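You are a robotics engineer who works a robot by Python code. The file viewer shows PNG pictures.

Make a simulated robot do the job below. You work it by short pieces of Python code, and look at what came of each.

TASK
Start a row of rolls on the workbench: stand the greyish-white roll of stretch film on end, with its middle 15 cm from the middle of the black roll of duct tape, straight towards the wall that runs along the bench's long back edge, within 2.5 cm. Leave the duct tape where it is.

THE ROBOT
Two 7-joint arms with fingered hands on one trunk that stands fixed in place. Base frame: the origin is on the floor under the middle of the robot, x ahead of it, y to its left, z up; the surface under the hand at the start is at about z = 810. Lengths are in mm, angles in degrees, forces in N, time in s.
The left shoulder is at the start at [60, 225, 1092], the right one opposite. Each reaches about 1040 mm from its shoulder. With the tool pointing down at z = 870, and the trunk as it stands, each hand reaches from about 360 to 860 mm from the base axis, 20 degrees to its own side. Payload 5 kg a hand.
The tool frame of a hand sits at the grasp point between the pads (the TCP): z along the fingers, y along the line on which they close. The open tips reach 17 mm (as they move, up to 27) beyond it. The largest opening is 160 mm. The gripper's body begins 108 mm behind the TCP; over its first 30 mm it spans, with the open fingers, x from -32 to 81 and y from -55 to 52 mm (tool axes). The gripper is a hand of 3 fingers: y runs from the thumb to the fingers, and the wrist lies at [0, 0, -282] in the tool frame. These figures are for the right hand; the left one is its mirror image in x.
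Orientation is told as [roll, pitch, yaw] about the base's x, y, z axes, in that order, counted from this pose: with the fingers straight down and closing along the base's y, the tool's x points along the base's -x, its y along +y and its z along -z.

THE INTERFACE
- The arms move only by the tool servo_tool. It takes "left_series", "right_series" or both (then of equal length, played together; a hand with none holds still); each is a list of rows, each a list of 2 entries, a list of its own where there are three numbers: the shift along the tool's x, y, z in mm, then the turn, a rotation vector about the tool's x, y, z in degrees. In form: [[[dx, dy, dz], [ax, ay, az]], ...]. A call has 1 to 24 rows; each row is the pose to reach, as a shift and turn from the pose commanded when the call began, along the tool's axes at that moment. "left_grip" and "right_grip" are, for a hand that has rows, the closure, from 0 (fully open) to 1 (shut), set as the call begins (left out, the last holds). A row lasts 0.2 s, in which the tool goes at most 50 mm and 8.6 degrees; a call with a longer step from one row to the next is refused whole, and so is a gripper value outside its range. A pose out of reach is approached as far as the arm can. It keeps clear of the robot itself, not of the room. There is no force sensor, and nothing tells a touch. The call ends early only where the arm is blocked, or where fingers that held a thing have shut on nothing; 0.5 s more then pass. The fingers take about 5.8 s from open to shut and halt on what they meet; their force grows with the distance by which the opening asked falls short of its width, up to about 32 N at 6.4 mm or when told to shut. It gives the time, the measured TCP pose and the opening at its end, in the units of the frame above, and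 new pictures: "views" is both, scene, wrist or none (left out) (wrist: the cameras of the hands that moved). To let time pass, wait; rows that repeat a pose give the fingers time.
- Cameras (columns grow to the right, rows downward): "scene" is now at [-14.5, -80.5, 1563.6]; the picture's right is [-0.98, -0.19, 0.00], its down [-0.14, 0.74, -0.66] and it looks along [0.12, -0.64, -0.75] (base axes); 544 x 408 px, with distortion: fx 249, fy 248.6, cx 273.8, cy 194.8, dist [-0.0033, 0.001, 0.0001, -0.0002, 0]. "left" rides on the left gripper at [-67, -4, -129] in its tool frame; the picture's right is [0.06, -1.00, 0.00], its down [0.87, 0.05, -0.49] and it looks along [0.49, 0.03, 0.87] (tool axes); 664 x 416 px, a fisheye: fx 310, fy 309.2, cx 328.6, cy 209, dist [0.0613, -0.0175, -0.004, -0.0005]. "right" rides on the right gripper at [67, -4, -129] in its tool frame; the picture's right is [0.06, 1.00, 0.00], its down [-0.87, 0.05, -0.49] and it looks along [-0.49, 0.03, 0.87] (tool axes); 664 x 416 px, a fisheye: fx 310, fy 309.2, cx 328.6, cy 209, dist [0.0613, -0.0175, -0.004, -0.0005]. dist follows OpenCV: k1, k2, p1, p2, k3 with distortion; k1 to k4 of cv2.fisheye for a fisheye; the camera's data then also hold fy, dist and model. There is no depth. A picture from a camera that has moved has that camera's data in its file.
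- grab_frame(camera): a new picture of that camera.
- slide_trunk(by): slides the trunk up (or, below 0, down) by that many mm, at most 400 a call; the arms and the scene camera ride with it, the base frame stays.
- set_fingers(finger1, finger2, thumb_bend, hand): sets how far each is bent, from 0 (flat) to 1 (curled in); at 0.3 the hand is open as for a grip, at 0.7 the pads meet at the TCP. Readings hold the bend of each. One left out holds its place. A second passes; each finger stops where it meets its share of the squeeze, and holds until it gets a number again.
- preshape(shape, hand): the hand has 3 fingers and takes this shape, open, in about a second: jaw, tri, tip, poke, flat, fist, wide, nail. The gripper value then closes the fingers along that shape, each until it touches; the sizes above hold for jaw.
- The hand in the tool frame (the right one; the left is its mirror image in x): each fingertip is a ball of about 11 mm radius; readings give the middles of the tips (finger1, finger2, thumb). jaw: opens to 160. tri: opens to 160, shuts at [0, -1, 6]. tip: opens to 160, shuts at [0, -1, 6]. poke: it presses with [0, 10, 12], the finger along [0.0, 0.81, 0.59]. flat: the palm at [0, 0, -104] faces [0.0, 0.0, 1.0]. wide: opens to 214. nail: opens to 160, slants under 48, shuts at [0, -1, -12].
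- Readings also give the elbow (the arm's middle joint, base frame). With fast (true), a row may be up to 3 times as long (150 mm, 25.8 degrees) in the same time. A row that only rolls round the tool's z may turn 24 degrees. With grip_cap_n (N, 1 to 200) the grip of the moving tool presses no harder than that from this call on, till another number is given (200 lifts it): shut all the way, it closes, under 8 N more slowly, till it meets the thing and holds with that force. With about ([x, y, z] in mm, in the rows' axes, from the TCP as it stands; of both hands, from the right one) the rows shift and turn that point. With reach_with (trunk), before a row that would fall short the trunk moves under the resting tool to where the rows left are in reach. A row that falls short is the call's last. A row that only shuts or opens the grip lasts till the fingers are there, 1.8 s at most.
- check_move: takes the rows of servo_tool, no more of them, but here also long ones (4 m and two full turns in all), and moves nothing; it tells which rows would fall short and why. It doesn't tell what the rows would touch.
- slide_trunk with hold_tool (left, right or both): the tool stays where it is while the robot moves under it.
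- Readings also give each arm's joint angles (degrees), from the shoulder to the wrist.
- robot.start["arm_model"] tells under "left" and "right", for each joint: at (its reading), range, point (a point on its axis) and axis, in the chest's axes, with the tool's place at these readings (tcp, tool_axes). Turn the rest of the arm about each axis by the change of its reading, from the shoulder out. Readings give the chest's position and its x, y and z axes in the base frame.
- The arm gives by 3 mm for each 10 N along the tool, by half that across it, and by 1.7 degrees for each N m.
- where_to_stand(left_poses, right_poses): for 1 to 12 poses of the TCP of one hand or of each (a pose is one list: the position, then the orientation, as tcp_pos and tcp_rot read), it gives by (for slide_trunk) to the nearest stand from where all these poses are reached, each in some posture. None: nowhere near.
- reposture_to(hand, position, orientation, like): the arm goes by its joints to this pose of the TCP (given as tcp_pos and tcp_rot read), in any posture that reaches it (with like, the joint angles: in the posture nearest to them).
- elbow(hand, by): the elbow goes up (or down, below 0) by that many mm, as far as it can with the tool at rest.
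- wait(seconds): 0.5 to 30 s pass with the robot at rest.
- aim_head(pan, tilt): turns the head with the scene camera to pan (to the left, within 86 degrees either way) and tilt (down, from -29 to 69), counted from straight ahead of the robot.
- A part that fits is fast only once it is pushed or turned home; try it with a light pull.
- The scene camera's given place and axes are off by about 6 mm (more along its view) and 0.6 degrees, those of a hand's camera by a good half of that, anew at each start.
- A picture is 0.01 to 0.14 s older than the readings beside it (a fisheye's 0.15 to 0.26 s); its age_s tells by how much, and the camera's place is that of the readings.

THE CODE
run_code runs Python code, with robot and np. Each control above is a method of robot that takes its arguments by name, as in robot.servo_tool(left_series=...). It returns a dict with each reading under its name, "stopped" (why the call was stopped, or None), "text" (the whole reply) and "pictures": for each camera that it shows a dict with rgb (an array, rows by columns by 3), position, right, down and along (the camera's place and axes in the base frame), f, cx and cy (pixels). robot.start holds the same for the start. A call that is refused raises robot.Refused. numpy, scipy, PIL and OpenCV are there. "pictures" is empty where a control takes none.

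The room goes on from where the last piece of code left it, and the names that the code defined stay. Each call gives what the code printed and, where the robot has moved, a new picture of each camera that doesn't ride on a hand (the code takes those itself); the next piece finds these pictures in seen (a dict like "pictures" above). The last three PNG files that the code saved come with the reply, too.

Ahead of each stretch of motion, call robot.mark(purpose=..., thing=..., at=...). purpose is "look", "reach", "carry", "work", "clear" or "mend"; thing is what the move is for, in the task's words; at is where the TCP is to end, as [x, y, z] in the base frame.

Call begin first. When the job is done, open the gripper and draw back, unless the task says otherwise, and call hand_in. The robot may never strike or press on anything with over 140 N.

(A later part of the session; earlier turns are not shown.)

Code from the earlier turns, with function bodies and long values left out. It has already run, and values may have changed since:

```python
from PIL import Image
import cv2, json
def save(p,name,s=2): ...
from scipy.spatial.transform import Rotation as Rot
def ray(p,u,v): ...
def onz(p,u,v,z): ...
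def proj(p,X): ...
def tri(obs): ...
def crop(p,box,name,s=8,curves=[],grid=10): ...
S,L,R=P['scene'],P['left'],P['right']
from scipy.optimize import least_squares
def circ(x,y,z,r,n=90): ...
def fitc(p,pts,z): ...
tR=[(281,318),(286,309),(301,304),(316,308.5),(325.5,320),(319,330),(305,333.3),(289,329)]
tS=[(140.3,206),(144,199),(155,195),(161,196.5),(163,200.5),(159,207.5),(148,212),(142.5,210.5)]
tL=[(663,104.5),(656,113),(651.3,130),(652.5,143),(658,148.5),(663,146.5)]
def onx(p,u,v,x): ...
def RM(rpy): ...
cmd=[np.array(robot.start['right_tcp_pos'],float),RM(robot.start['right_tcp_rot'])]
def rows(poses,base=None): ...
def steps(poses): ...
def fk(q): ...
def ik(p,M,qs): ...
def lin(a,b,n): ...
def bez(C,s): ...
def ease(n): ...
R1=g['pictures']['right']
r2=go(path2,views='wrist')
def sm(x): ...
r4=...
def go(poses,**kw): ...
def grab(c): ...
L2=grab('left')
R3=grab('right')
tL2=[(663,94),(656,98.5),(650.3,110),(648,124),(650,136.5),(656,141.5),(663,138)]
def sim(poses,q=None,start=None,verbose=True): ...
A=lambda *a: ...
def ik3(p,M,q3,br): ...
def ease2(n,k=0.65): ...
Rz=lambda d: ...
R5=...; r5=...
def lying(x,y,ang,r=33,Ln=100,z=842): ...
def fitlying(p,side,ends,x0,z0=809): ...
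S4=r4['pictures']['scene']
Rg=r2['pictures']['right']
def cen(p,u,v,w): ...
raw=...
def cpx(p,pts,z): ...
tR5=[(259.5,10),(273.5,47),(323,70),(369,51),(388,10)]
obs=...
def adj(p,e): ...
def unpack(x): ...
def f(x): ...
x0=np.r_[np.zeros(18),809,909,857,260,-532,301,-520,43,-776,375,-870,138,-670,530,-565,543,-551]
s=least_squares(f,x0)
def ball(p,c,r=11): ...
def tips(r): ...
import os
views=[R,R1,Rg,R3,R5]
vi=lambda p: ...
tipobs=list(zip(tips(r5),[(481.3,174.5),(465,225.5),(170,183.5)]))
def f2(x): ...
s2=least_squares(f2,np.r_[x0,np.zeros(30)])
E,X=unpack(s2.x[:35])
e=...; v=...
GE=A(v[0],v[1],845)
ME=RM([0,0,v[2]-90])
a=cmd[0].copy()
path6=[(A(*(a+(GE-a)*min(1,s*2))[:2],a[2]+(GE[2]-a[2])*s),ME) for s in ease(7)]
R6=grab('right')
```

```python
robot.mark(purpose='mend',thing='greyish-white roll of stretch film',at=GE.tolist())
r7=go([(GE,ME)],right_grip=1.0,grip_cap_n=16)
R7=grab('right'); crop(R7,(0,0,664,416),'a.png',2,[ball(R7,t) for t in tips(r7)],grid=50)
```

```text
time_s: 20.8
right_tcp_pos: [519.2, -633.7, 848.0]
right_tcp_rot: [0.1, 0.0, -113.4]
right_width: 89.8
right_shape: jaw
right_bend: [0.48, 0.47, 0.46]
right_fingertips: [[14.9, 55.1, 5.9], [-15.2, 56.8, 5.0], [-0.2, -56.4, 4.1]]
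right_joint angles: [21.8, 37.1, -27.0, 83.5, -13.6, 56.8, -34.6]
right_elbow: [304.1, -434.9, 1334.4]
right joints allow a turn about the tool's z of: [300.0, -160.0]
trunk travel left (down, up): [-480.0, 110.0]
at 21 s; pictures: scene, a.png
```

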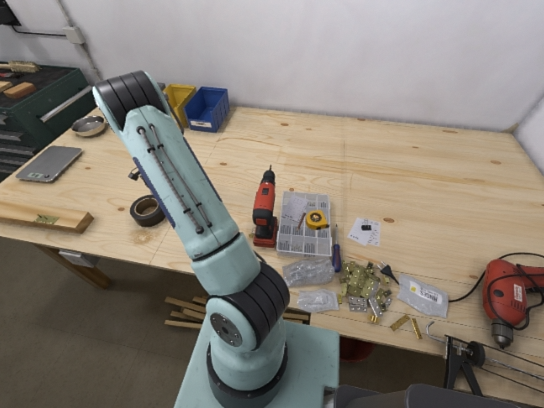

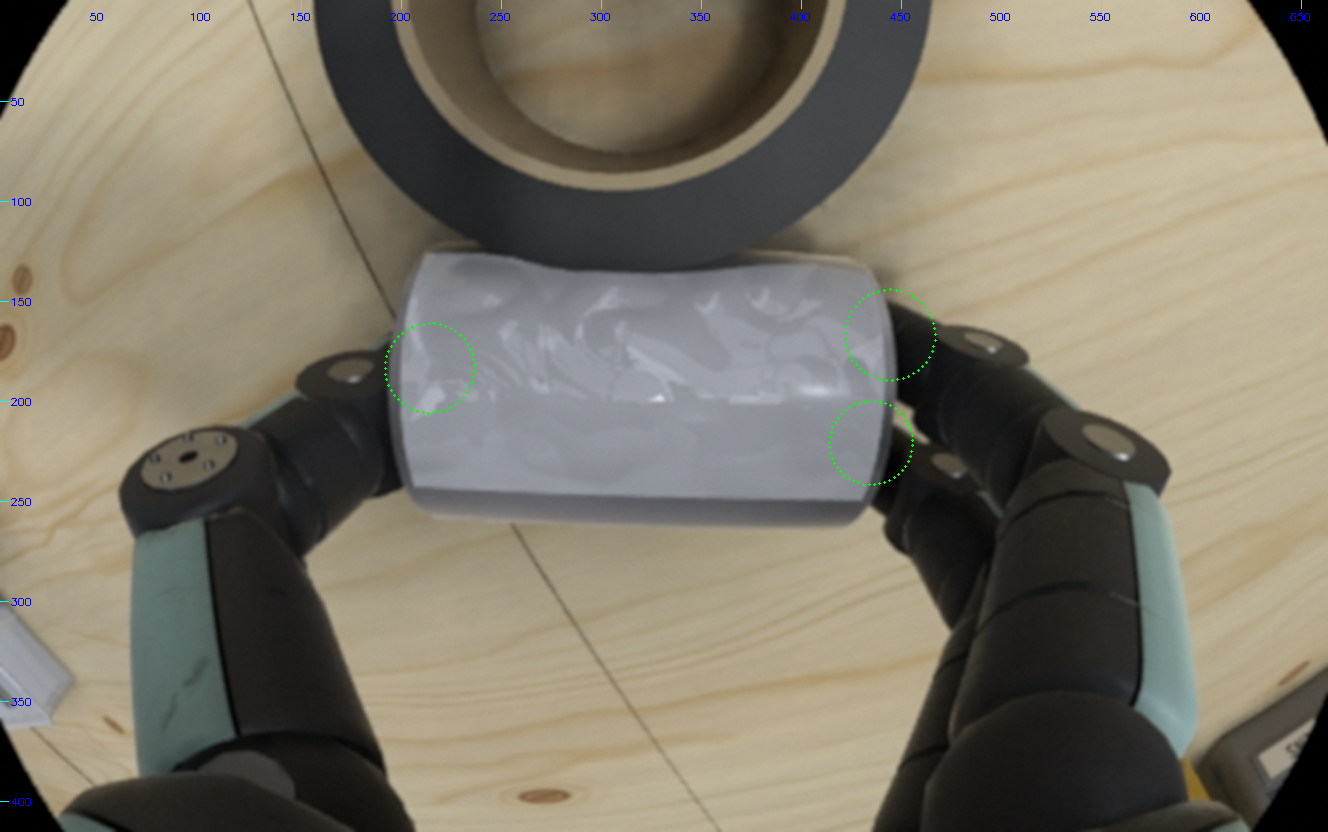

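```python
spot=A(400,-745,845); n=A(0.40,0.917,0)
C=[GE,GE-25*n+[0,0,16],GE-80*n+[0,0,14],spot+[10,5,20],spot]
y0=v[2]-90
path8=[(bez(C,s),RM([0,0,y0+(-190-y0)*np.clip((s-0.12)/0.85,0,1)])) for s in ease(18)]
chk=robot.check_move(right_series=rows(path8))['text']; print(steps(path8),chk)
robot.mark(purpose='mend',thing='greyish-white roll of stretch film',at=spot.tolist())
r8=go(path8)
R8=grab('right'); crop(R8,(0,0,664,416),'a.png',2,[ball(R8,t) for t in tips(r8)],grid=50)
```

```text
(np.float64(15.240239423751056), np.float64(6.607653777183092)) every row is in reach
right fingertips at the last pose, as now bent (base frame): [[407.0, -802.0, 841.0], [377.0, -798.0, 841.0], [411.0, -689.0, 843.0]]
time_s: 24.9
right_tcp_pos: [401.6, -745.1, 847.8]
right_tcp_rot: [-0.1, 0.3, 170.2]
right_width: 89.9
right_shape: jaw
right_bend: [0.48, 0.47, 0.46]
right_fingertips: [[14.9, 55.1, 5.9], [-15.2, 56.8, 5.0], [-0.2, -56.4, 4.1]]
right_joint angles: [27.7, 38.4, -43.5, 81.4, 3.8, 60.3, 13.1]
right_elbow: [287.2, -465.3, 1320.2]
right joints allow a turn about the tool's z of: [240.0, -220.0]
trunk travel left (down, up): [-480.0, 110.0]
at 25 s; pictures: scene, a.png
```

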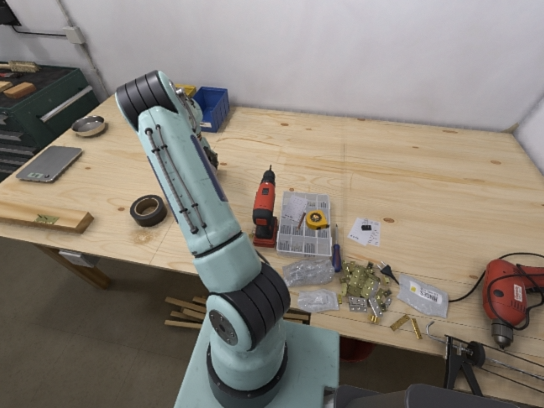

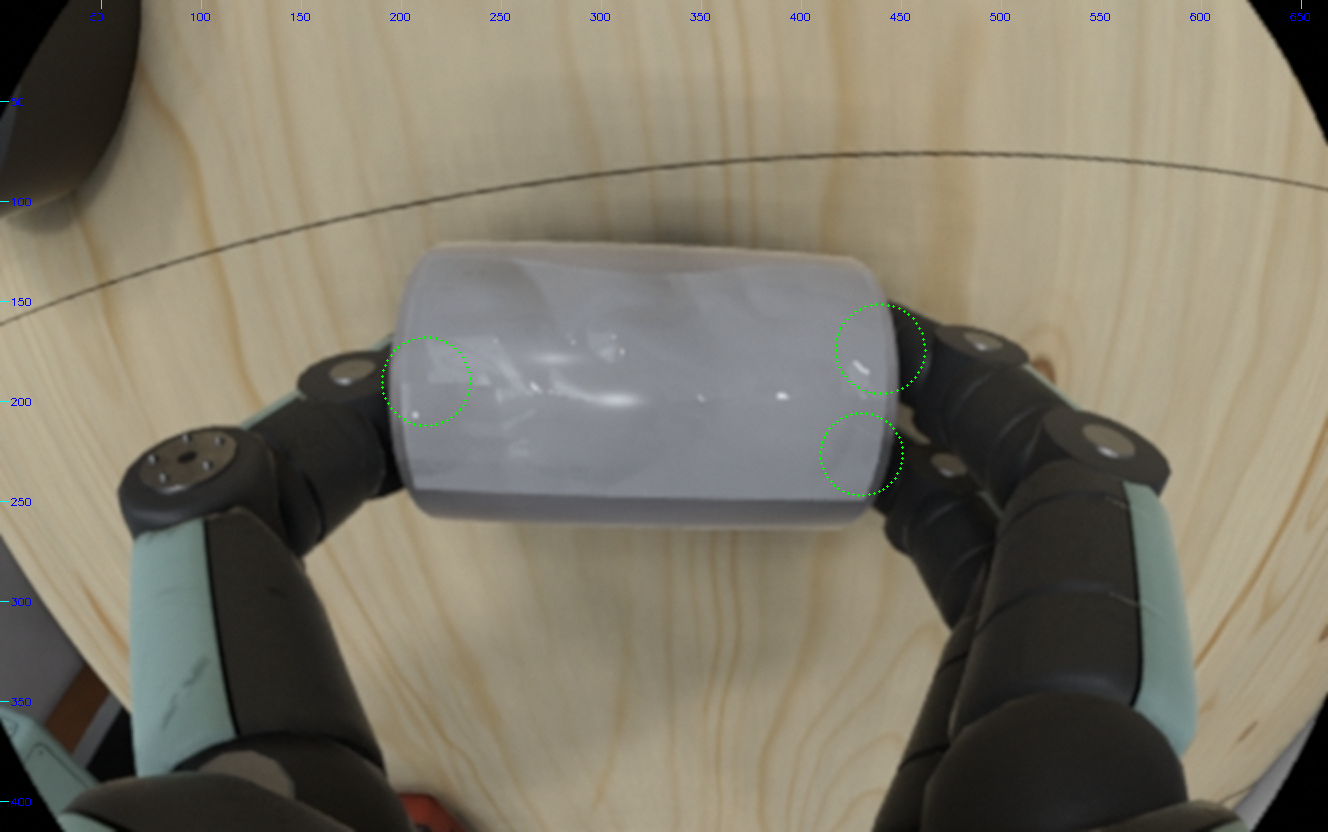

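```python
def toolcam(p,pose=None):
    p0,M=pose or (np.zeros(3),np.eye(3)); d=dict(p)
    d['position']=p0+M@A(67,-4,-129)
    al=A(-0.4905,0.03,0.871); al/=np.linalg.norm(al); ri=A(0.0625,0.998,0.0008); ri-=al*(ri@al); ri/=np.linalg.norm(ri)
    d['right'],d['down'],d['along']=M@ri,M@np.cross(al,ri),M@al; return d
robot.mark(purpose='mend',thing='greyish-white roll of stretch film',at=spot.tolist())
r9=go([tuple(cmd)],right_grip=0.28)
R9=grab('right'); T9=toolcam(R9); crop(T9,(0,0,664,416),'a.png',2,[ball(T9,A(*t)) for t in r9['right_fingertips']],grid=50)
```

```text
time_s: 26.4
right_tcp_pos: [401.3, -745.3, 847.6]
right_tcp_rot: [-0.2, 0.2, 170.2]
right_width: 114.6
right_shape: jaw
right_bend: [0.41, 0.41, 0.42]
right_fingertips: [[15.0, 68.5, 7.5], [-14.7, 68.0, 5.9], [0.7, -68.7, 5.0]]
right_joint angles: [27.7, 38.4, -43.4, 81.3, 3.8, 60.5, 13.0]
right_elbow: [287.1, -466.8, 1318.1]
right joints allow a turn about the tool's z of: [240.0, -220.0]
trunk travel left (down, up): [-480.0, 110.0]
at 26 s; pictures: scene, a.png
```

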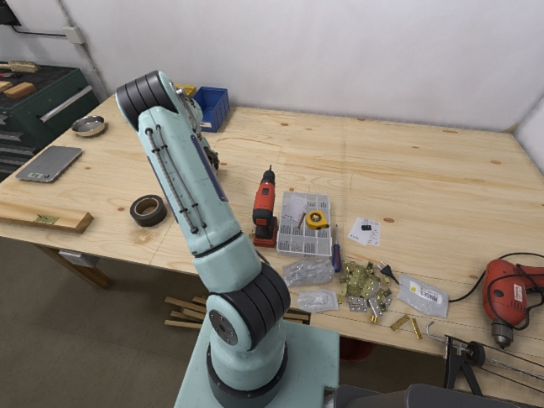

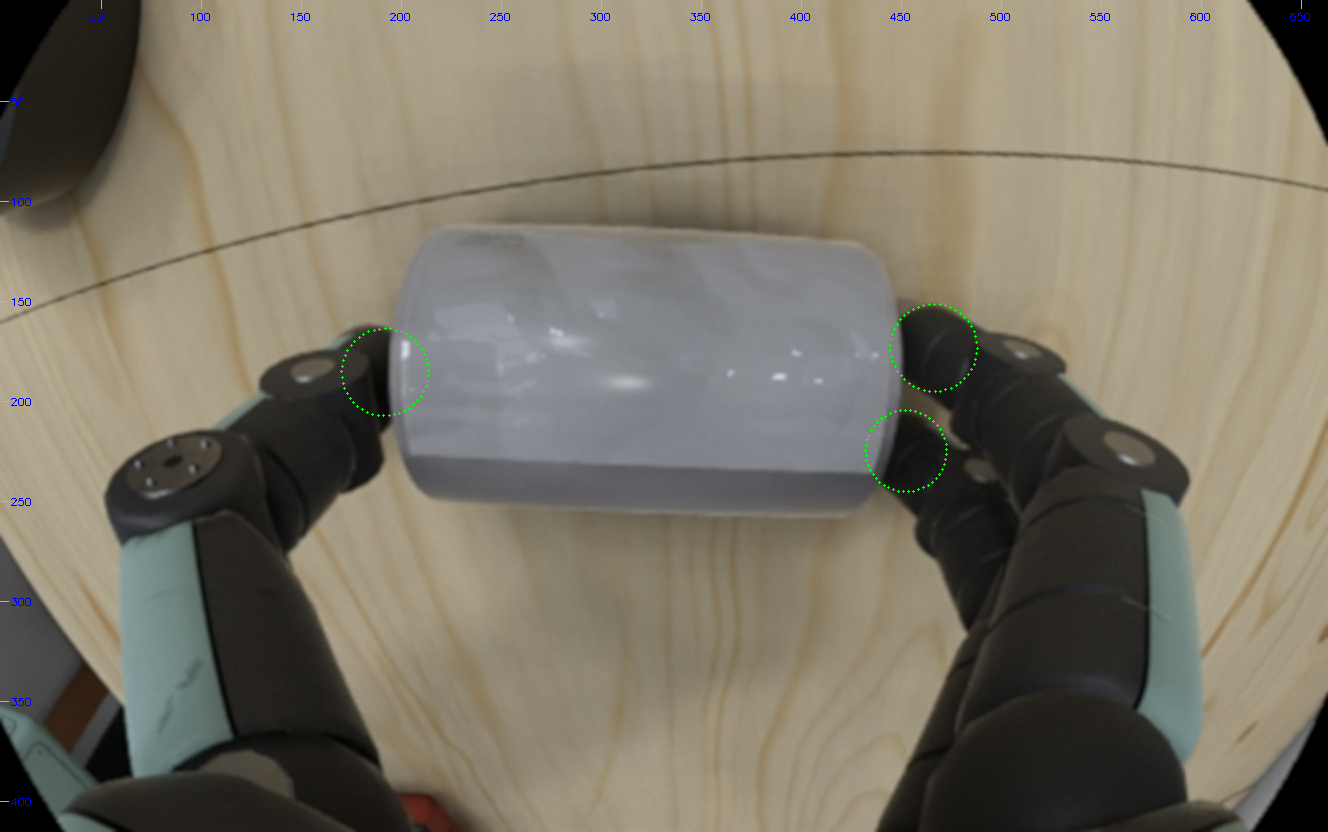

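```python
R10=grab('right'); print(np.abs(cv2.blur(R10['rgb'],(3,3)).astype(int)-cv2.blur(R9['rgb'],(3,3)))[100:270,190:460].mean())
pose9=(np.array(r9['right_tcp_pos']),RM(r9['right_tcp_rot']))
side=[(222,112.5),(320,114),(425,120),(222,249),(320,256),(412,258.5)]; ends=[(194.7,185),(451,182)]
for p in (R10,toolcam(R10,pose9),adj(toolcam(R10,pose9),E['r'])):
    print(fitlying(p,side,ends,[405,-745,80,33,98],810))
p=toolcam(R10,pose9); v,e=fitlying(p,side,ends,[405,-745,80,33,98],810)
crop(p,(160,90,490,290),'a.png',4,lying(*v,z=810+v[3]))
h=A(np.cos(np.radians(v[2])),np.sin(np.radians(v[2])),0)
MV=RM([0,-60,v[2]-180]); GV=A(v[0],v[1],842.5)+5*h-5.5*MV[:,2]; preV=GV-70*MV[:,2]+[0,0,15]
a=cmd[0].copy(); C=[a,a+[0,0,95],preV+[0,0,50]-20*h,preV]
path10=[]
for s in ease2(20,.4):
    u=np.clip((s-0.15)/0.85,0,1); path10.append((bez(C,s),lin((a,cmd[1]),(a,MV),1000)[max(0,int(u*1000)-1)][1]))
for p,M in path10: print(p,[(p+M@A(*t)) for t in [(0,-69,5),(15,69,6),(-15,69,6),(85,0,-120)]])
print(steps(path10),robot.check_move(right_series=rows(path10+[(GV,MV)]))['text'])
```

```text
1.9363471314451706
(array([ 407.4, -744.6,   81.2,   33.4,   99. ]), np.float64(0.5586525349429294))
(array([ 406.6, -743.3,   81.1,   33.3,   98.6]), np.float64(0.5080003951186285))
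(array([ 405.8, -745. ,   81.9,   32.7,   96.8]), np.float64(0.45758257750450326))
[ 400.  -744.8  854.1] [array([ 411.9, -676.9,  849. ]), array([ 402.9, -815.4,  848.1]), array([ 373.4, -810.2,  848.2]), array([ 483.9, -759.4,  974. ])]
[ 400.2 -744.2  863.9] [array([ 412.1, -676.3,  858.9]), array([ 403.1, -814.8,  858. ]), array([ 373.5, -809.6,  858. ]), array([ 484.1, -758.8,  983.9])]
[ 400.5 -743.1  874.1] [array([ 412.4, -675.1,  869.1]), array([ 403.4, -813.7,  868.2]), array([ 373.9, -808.5,  868.2]), array([ 484.4, -757.7,  994. ])]
[ 401.  -741.3  884.2] [array([ 411.7, -673.2,  878.4]), array([ 405.1, -811.9,  878.7]), array([ 375.4, -807.2,  879.1]), array([ 486.4, -753.5, 1003.3])]
[ 401.7 -738.8  893.7] [array([ 406.1, -670.4,  884.8]), array([ 411.5, -808.9,  890.8]), array([ 381.7, -806.8,  892.6]), array([ 494.2, -738.6, 1008. ])]
[ 402.6 -735.6  902.5] [array([ 400.2, -667.5,  890.6]), array([ 418.6, -804.6,  901.7]), array([ 388.8, -805.1,  905.3]), array([ 501.1, -722.1, 1010.8])]
[ 403.6 -731.7  910.1] [array([ 393.9, -664.8,  895.6]), array([ 426.2, -798.9,  911.2]), array([ 396.8, -801.9,  916.7]), array([ 506.8, -703.8, 1011.1])]
[ 404.8 -727.2  916.4] [array([ 387.7, -662.3,  899.7]), array([ 433.9, -791.8,  918.8]), array([ 405.4, -797.4,  926.4]), array([ 510.7, -684.6, 1009.1])]
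[ 406.2 -722.2  921.2] [array([ 381.5, -660.2,  902.9]), array([ 441.7, -783.4,  924.5]), array([ 414.5, -791.3,  934.2]), array([ 512.9, -664.8, 1004.6])]
[ 407.6 -716.8  924.5] [array([ 375.7, -658.5,  905.2]), array([ 449.3, -774. ,  928. ]), array([ 423.7, -784.1,  939.9]), array([ 513. , -645.1,  997.8])]
[ 409.  -711.2  926.2] [array([ 370.1, -657.4,  906.6]), array([ 456.5, -763.7,  929.4]), array([ 432.9, -775.6,  943.5]), array([ 511. , -625.7,  988.9])]
[ 410.5 -705.5  926.4] [array([ 365.1, -656.9,  907.2]), array([ 463.1, -752.9,  928.6]), array([ 441.8, -766.4,  944.8]), array([ 507. , -607.4,  978.2])]
[ 411.8 -700.   925.2] [array([ 360.8, -656.9,  907. ]), array([ 469. , -741.9,  926. ]), array([ 450.1, -756.6,  944.1]), array([ 501.2, -590.7,  966.3])]
[ 413.1 -694.7  922.8] [array([ 357.2, -657.5,  906.1]), array([ 473.9, -731.1,  921.6]), array([ 457.6, -746.6,  941.5]), array([ 493.9, -575.8,  953.5])]
[ 414.2 -689.9  919.3] [array([ 354.3, -658.6,  904.6]), array([ 478. , -720.6,  915.8]), array([ 464.4, -736.6,  937.2]), array([ 485.3, -562.8,  940.2])]
[ 415.2 -685.5  915. ] [array([ 352.1, -660. ,  902.6]), array([ 481.1, -710.9,  909. ]), array([ 470.1, -727.1,  931.8]), array([ 476.2, -552.2,  927. ])]
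[ 416.  -681.7  910.2] [array([ 350.5, -661.7,  900.3]), array([ 483.3, -702.1,  901.5]), array([ 474.8, -718.1,  925.4]), array([ 466.6, -543.6,  914.1])]
[ 416.7 -678.4  905.1] [array([ 349.5, -663.6,  897.8]), array([ 484.8, -694.2,  893.8]), array([ 478.7, -710. ,  918.6]), array([ 457.1, -537.1,  902.1])]
[ 417.1 -675.8  900. ] [array([ 348.9, -665.5,  895.2]), array([ 485.6, -687.6,  886.3]), array([ 481.6, -702.9,  911.7]), array([ 448.1, -532.3,  891.2])]
[ 417.5 -673.8  895.2] [array([ 348.6, -667.4,  892.8]), array([ 486. , -682.1,  879.3]), array([ 483.7, -696.9,  905.2]), array([ 440. , -529.1,  881.6])]
(np.float64(10.238543656811288), np.float64(7.4810282691117465)) every row is in reach
right fingertips at the last pose, as now bent (base frame): [[477.0, -743.0, 830.0], [475.0, -757.0, 857.0], [341.0, -728.0, 844.0]]
at 26 s; pictures: scene, a.png
```

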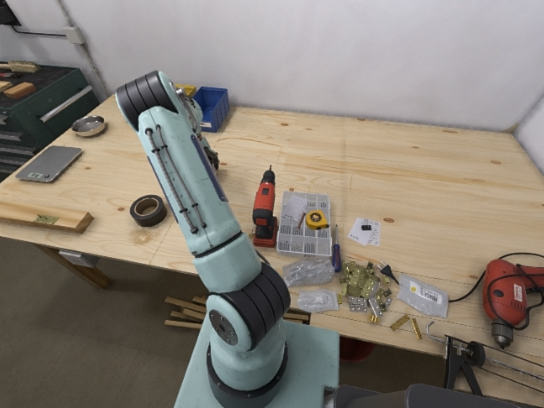

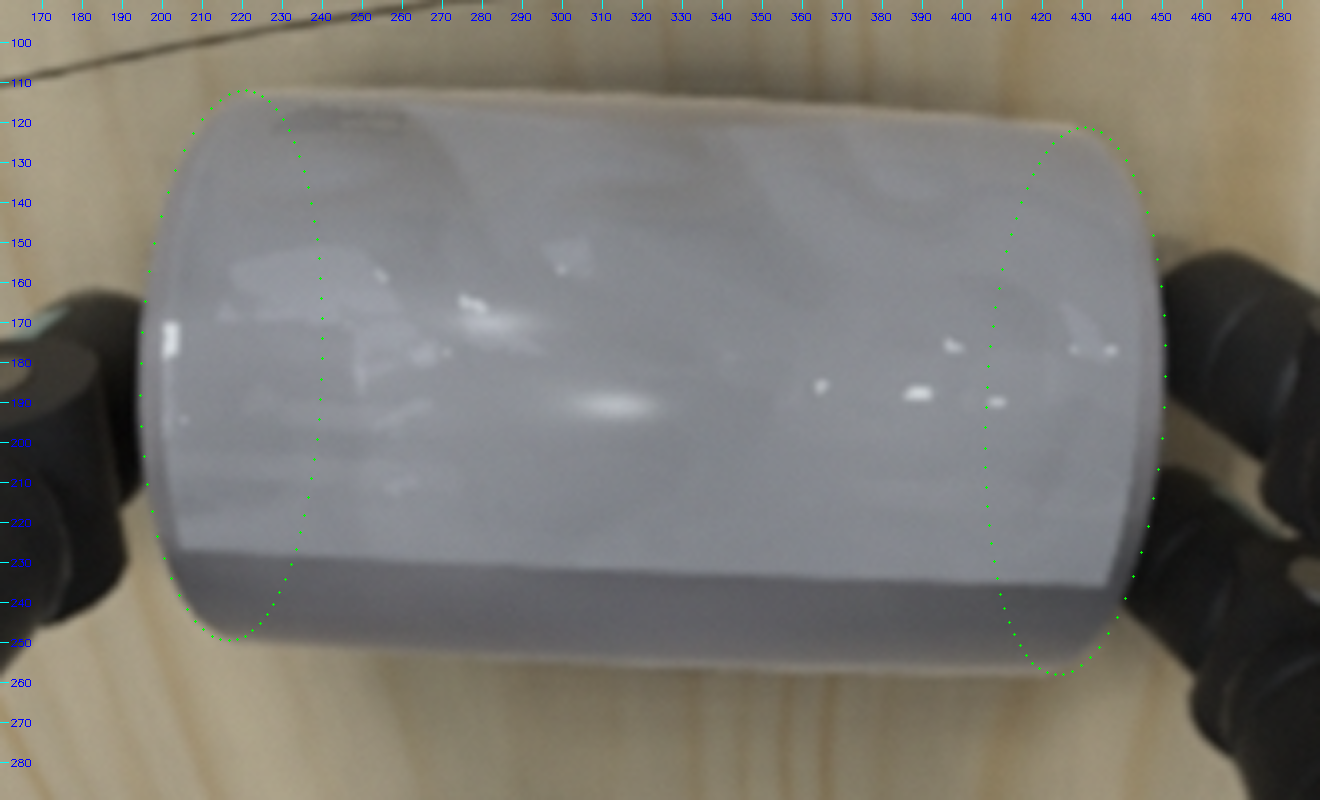

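```python
robot.mark(purpose='mend',thing='greyish-white roll of stretch film',at=GV.tolist())
r10=go(path10)
R11=grab('right'); pose=(np.array(r10['right_tcp_pos']),RM(r10['right_tcp_rot'])); print(cmd[0])
p11=toolcam(R11,pose)
crop(p11,(0,0,664,416),'a.png',2,lying(*v,z=810+v[3]),grid=50)
L4=grab('left'); crop(L4,(454,50,664,330),'b.png',4)
```

```text
time_s: 30.9
right_tcp_pos: [419.7, -675.1, 899.1]
right_tcp_rot: [0.4, -60.1, -98.9]
right_width: 114.7
right_shape: jaw
right_bend: [0.41, 0.41, 0.42]
right_fingertips: [[15.1, 68.4, 6.6], [-14.7, 68.0, 5.9], [-0.6, -69.8, 4.6]]
right_joint angles: [-25.4, 74.8, -82.2, 119.5, -47.7, 7.9, 38.3]
right_elbow: [429.4, -132.7, 1229.0]
right joints allow a turn about the tool's z of: [260.0, -230.0]
trunk travel left (down, up): [-480.0, 110.0]
[ 417.5 -673.8  895.2]
at 31 s; pictures: scene, a.png, b.png
```

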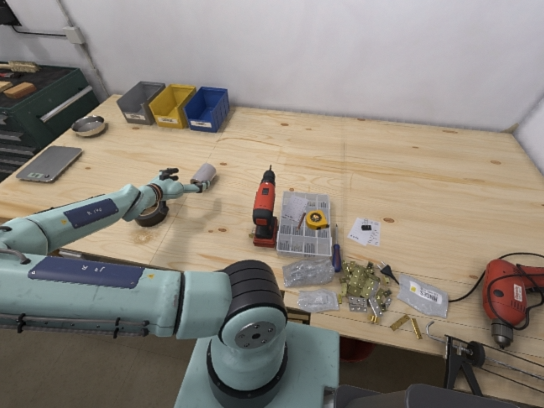

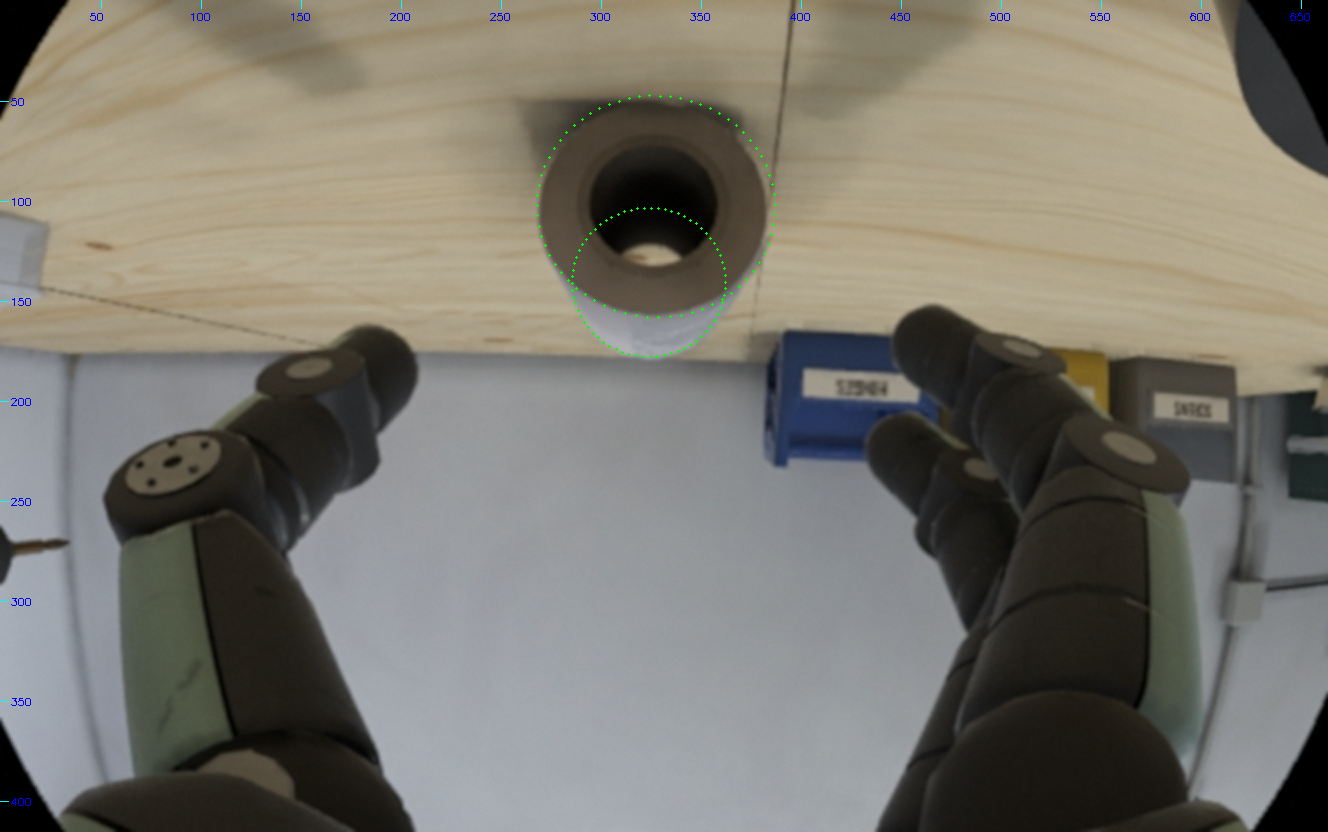

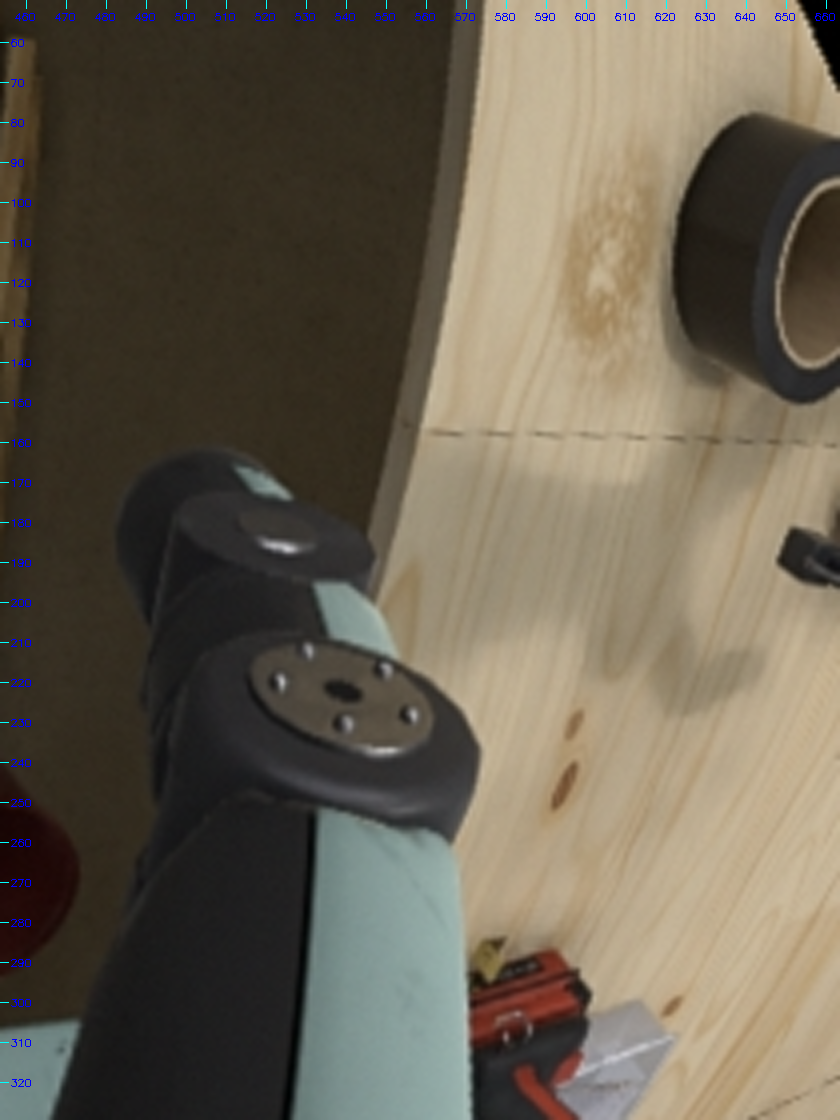

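```python
print(r10['left_tcp_pos'])
cmd[0]=np.array(r10['right_tcp_pos'],float)
GV=A(405.8,-744.5,843)+5*h-5.5*MV[:,2]; a=cmd[0].copy()
path11=[(a+(GV-a)*s,MV) for s in ease(8)]
robot.mark(purpose='mend',thing='greyish-white roll of stretch film',at=GV.tolist())
r11=go(path11,right_grip=0.42); print(GV)
R12=grab('right'); pose=(np.array(r11['right_tcp_pos']),RM(r11['right_tcp_rot']))
p12=toolcam(R12,pose)
crop(p12,(150,80,510,300),'a.png',4,lying(405.8,-744.5,81.1,32,97,z=843)+[ball(p12,t) for t in tips(r11)],grid=20); print(tips(r11))
```

```text
[532.5, -13.1, 1064.7]
time_s: 32.8
right_tcp_pos: [406.6, -732.7, 844.2]
right_tcp_rot: [0.4, -60.2, -98.9]
right_width: 93.2
right_shape: jaw
right_bend: [0.47, 0.47, 0.47]
right_fingertips: [[14.7, 57.1, 6.2], [-14.9, 56.9, 6.0], [0.1, -58.6, 5.4]]
right_joint angles: [-14.5, 82.9, -83.0, 113.7, -42.9, -1.4, 42.9]
right_elbow: [454.7, -183.2, 1154.2]
right joints allow a turn about the tool's z of: [330.0, -280.0]
trunk travel left (down, up): [-480.0, 110.0]
[ 407.3 -734.9  845.8]
[array([ 463.4, -739.3,  828.6]), array([ 461. , -753.6,  854.3]), array([ 348. , -728.6,  841.2])]
at 33 s; pictures: scene, a.png
```

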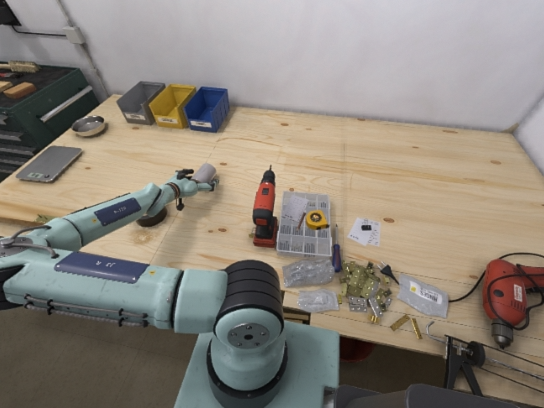

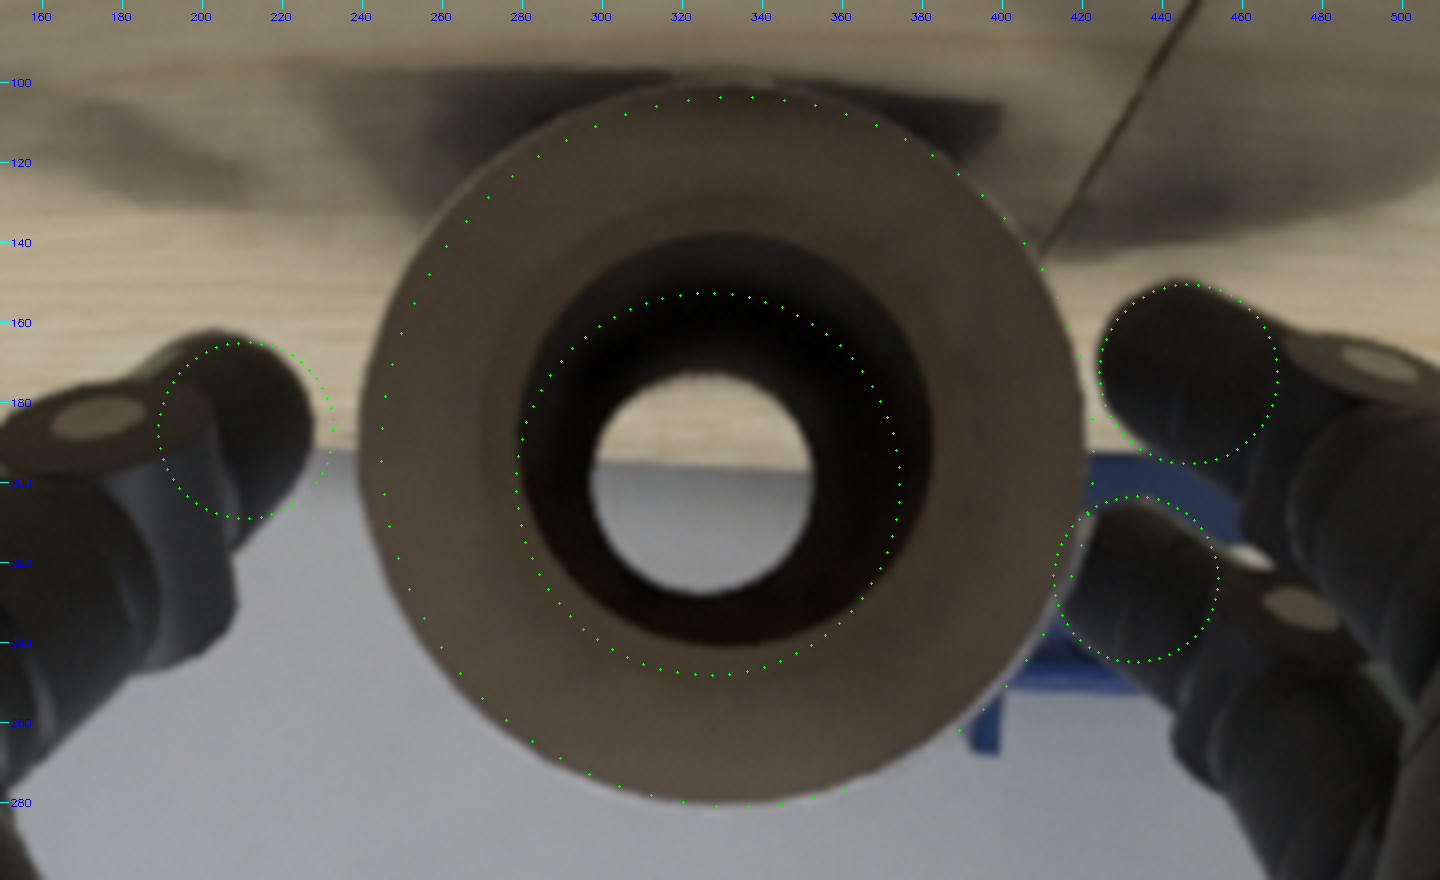

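```python
robot.mark(purpose='mend',thing='greyish-white roll of stretch film',at=GV.tolist())
r12=go([tuple(cmd)],right_grip=1.0,grip_cap_n=26)
R13=grab('right'); pose=(np.array(r11['right_tcp_pos']),RM(r11['right_tcp_rot']))
p13=toolcam(R13,pose)
crop(p13,(150,80,510,300),'a.png',4,lying(405.8,-744.5,81.1,32,97,z=843),grid=20)
```

```text
time_s: 34.8
right_tcp_pos: [406.5, -732.7, 844.3]
right_tcp_rot: [0.4, -60.2, -98.9]
right_width: 57.4
right_shape: jaw
right_bend: [0.56, 0.56, 0.56]
right_fingertips: [[15.1, 38.9, 5.8], [-15.4, 40.1, 5.9], [-0.4, -40.4, 4.9]]
right_joint angles: [-14.5, 83.0, -83.0, 113.8, -42.9, -1.5, 42.9]
right_elbow: [454.8, -181.0, 1154.9]
right joints allow a turn about the tool's z of: [330.0, -280.0]
trunk travel left (down, up): [-480.0, 110.0]
at 35 s; pictures: scene, a.png
```

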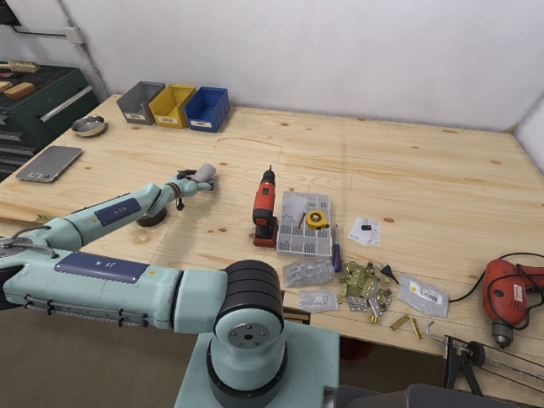

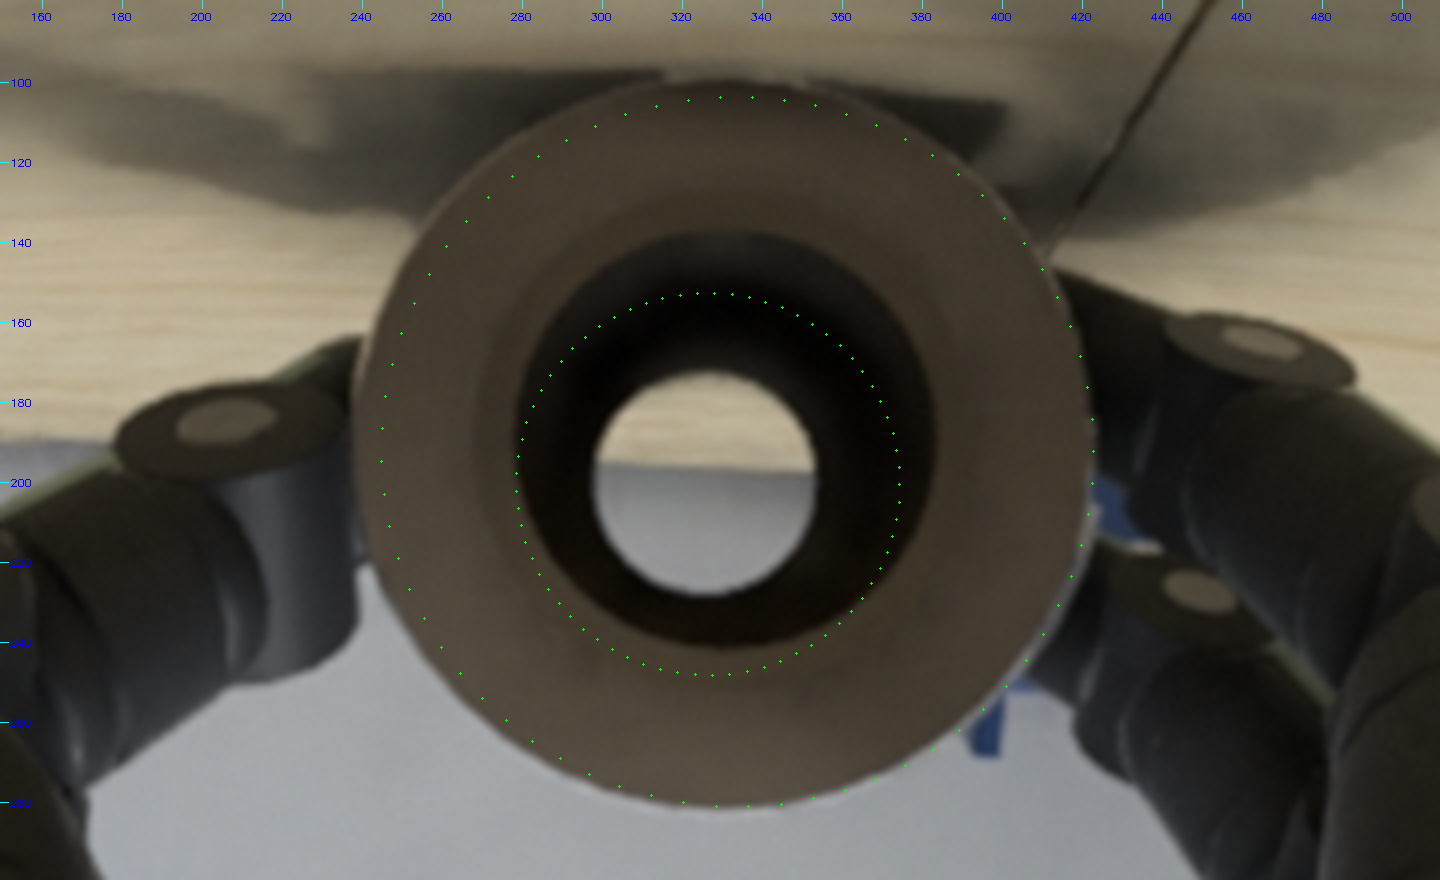

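```python
cmd[0]=np.array(r12['right_tcp_pos'],float)
Cw=A(405,-743.5,842.3); ct=MV.T@(Cw-cmd[0]); yv=v[2]-180
goal=A(531,-714.5,859)
path13=[]
for s in ease2(18,.5):
    al=np.radians(90*s); M=RM([0,-60+90*s,yv+(-125-yv)*s*s])
    c=Cw+(goal-Cw)*0.35*s*s; c[2]=810+49*np.sin(al)+32.3*np.cos(al)+12*(1-np.exp(-s*10))
    path13.append((c-M@ct,M))
MF=RM([0,30,-140])
chk=robot.check_move(right_series=rows(path13+[(goal-MF@ct,MF)]))['text']; print(ct,steps(path13),chk)
if 'every row is in reach' in chk:
    robot.mark(purpose='carry',thing='greyish-white roll of stretch film',at=(goal-MF@ct).tolist())
    r13=go(path13)
    R14=grab('right'); crop(toolcam(R14,pose),(150,80,510,300),'a.png',4,lying(405.8,-744.5,81.1,32,97,z=843),grid=20)
    crop(R14,(0,0,664,416),'b.png',2,[circ(531,-714.5,810,32.5),circ(544,-552,859,57),circ(544,-552,859,40)],grid=50)
```

```text
[-3.7  0.2 10.4] (np.float64(6.511732740323779), np.float64(6.528148873173052)) every row is in reach
right fingertips at the last pose, as now bent (base frame): [[567.0, -736.0, 871.0], [548.0, -754.0, 856.0], [506.0, -685.0, 865.0]]
time_s: 38.8
right_tcp_pos: [448.4, -738.6, 881.1]
right_tcp_rot: [0.3, 30.0, -124.8]
right_width: 57.3
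right_shape: jaw
right_bend: [0.56, 0.56, 0.56]
right_fingertips: [[15.1, 38.9, 5.8], [-15.4, 40.1, 5.9], [-0.4, -40.4, 4.9]]
right_joint angles: [56.6, 42.7, -11.3, 57.8, -2.6, 93.7, -65.9]
right_elbow: [218.4, -555.6, 1256.8]
right joints allow a turn about the tool's z of: [300.0, -120.0]
trunk travel left (down, up): [-480.0, 110.0]
at 39 s; pictures: scene, a.png, b.png
```

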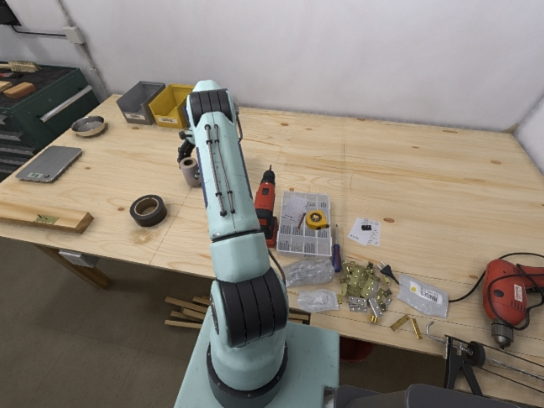

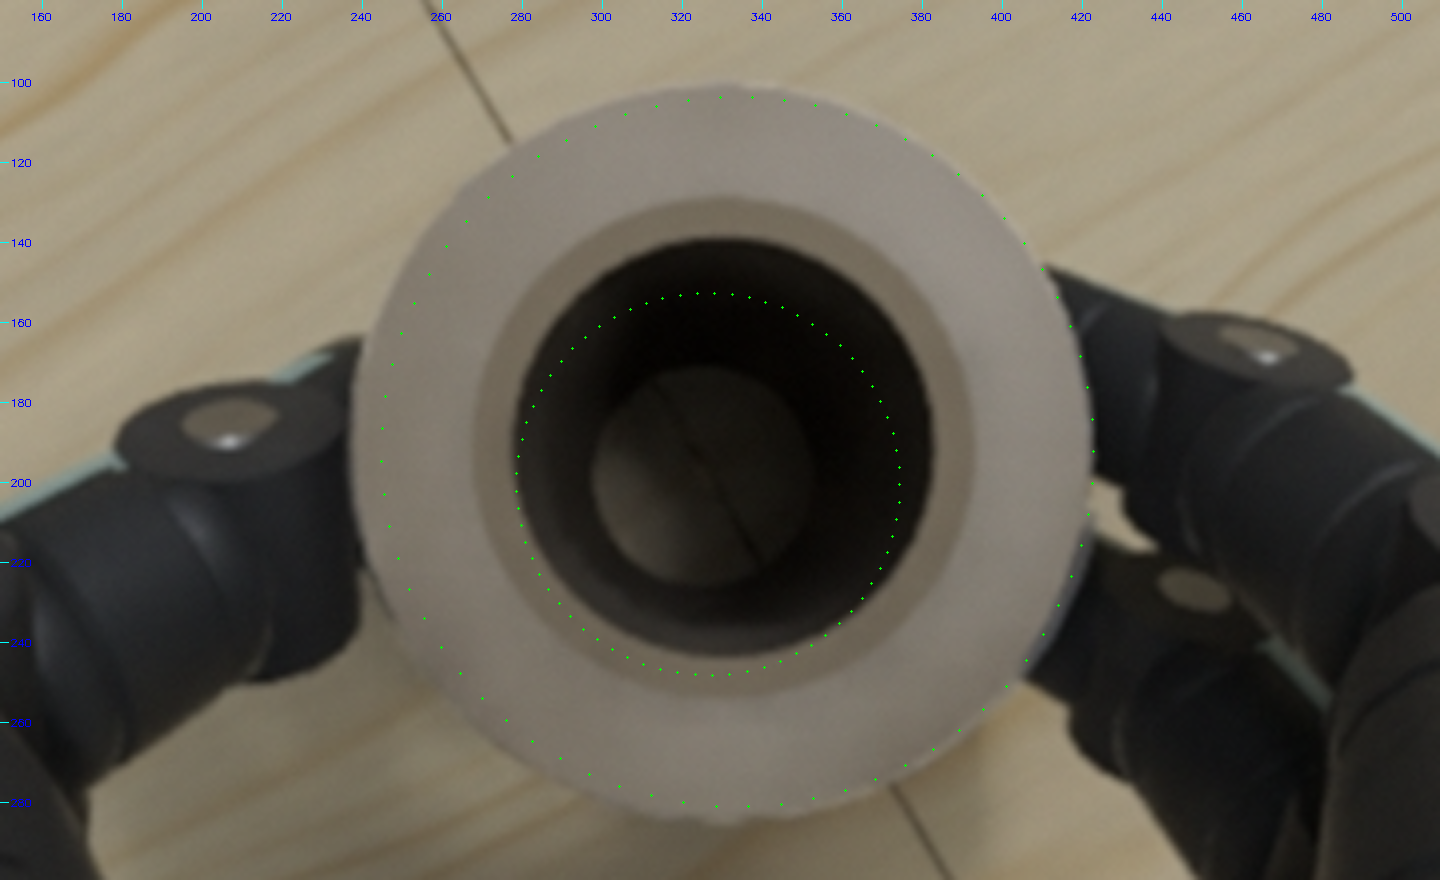

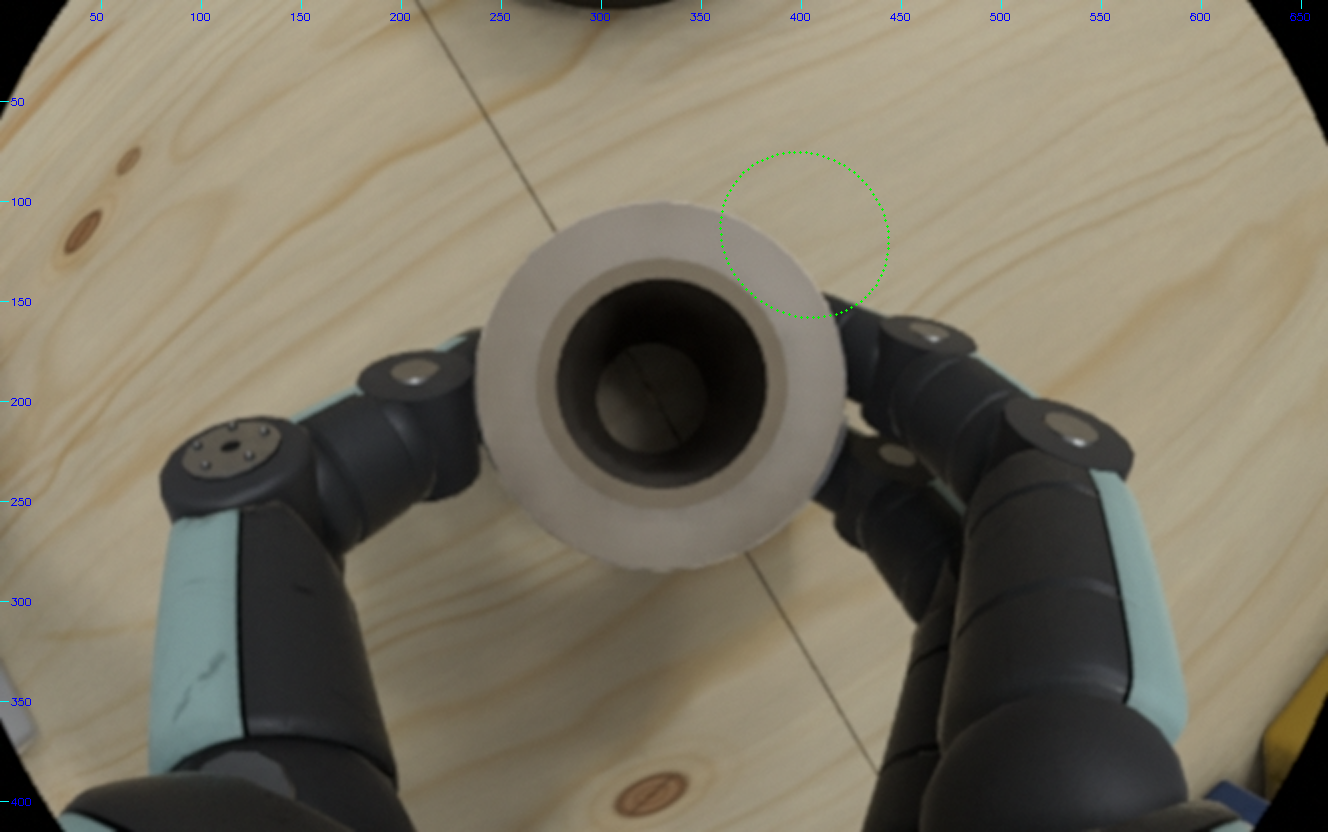

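```python
c0=cmd[0]+cmd[1]@ct; goal=A(531,-714,857.5)
C=[c0,c0+(goal-c0)*[.6,.6,0],goal+[0,0,18],goal]
path14=[]
for s in ease2(12,.8):
    M=RM([0,30,-125-15*min(1,s/0.85)]); path14.append((bez(C,s)-M@ct,M))
robot.mark(purpose='carry',thing='greyish-white roll of stretch film',at=path14[-1][0].tolist())
r14=go(path14); print(cmd[0])
R15=grab('right'); crop(toolcam(R15,pose),(150,80,510,300),'a.png',4,lying(405.8,-744.5,81.1,32,97,z=843),grid=20)
S6=adj(grab('scene'),E['s']); crop(S6,(110,130,230,240),'b.png',8,[circ(531,-714,810,32.3),circ(531,-714,908,32.3)])
```

```text
time_s: 41.3
right_tcp_pos: [526.9, -717.2, 869.2]
right_tcp_rot: [0.1, 29.9, -139.9]
right_width: 57.4
right_shape: jaw
right_bend: [0.56, 0.56, 0.56]
right_fingertips: [[15.1, 38.9, 5.8], [-15.4, 40.1, 5.9], [-0.4, -40.4, 4.9]]
right_joint angles: [49.6, 42.4, -13.0, 62.9, 8.6, 78.4, -45.0]
right_elbow: [247.5, -540.0, 1263.5]
right joints allow a turn about the tool's z of: [270.0, -150.0]
trunk travel left (down, up): [-480.0, 110.0]
[ 529.4 -715.1  868.4]
at 41 s; pictures: scene, a.png, b.png
```

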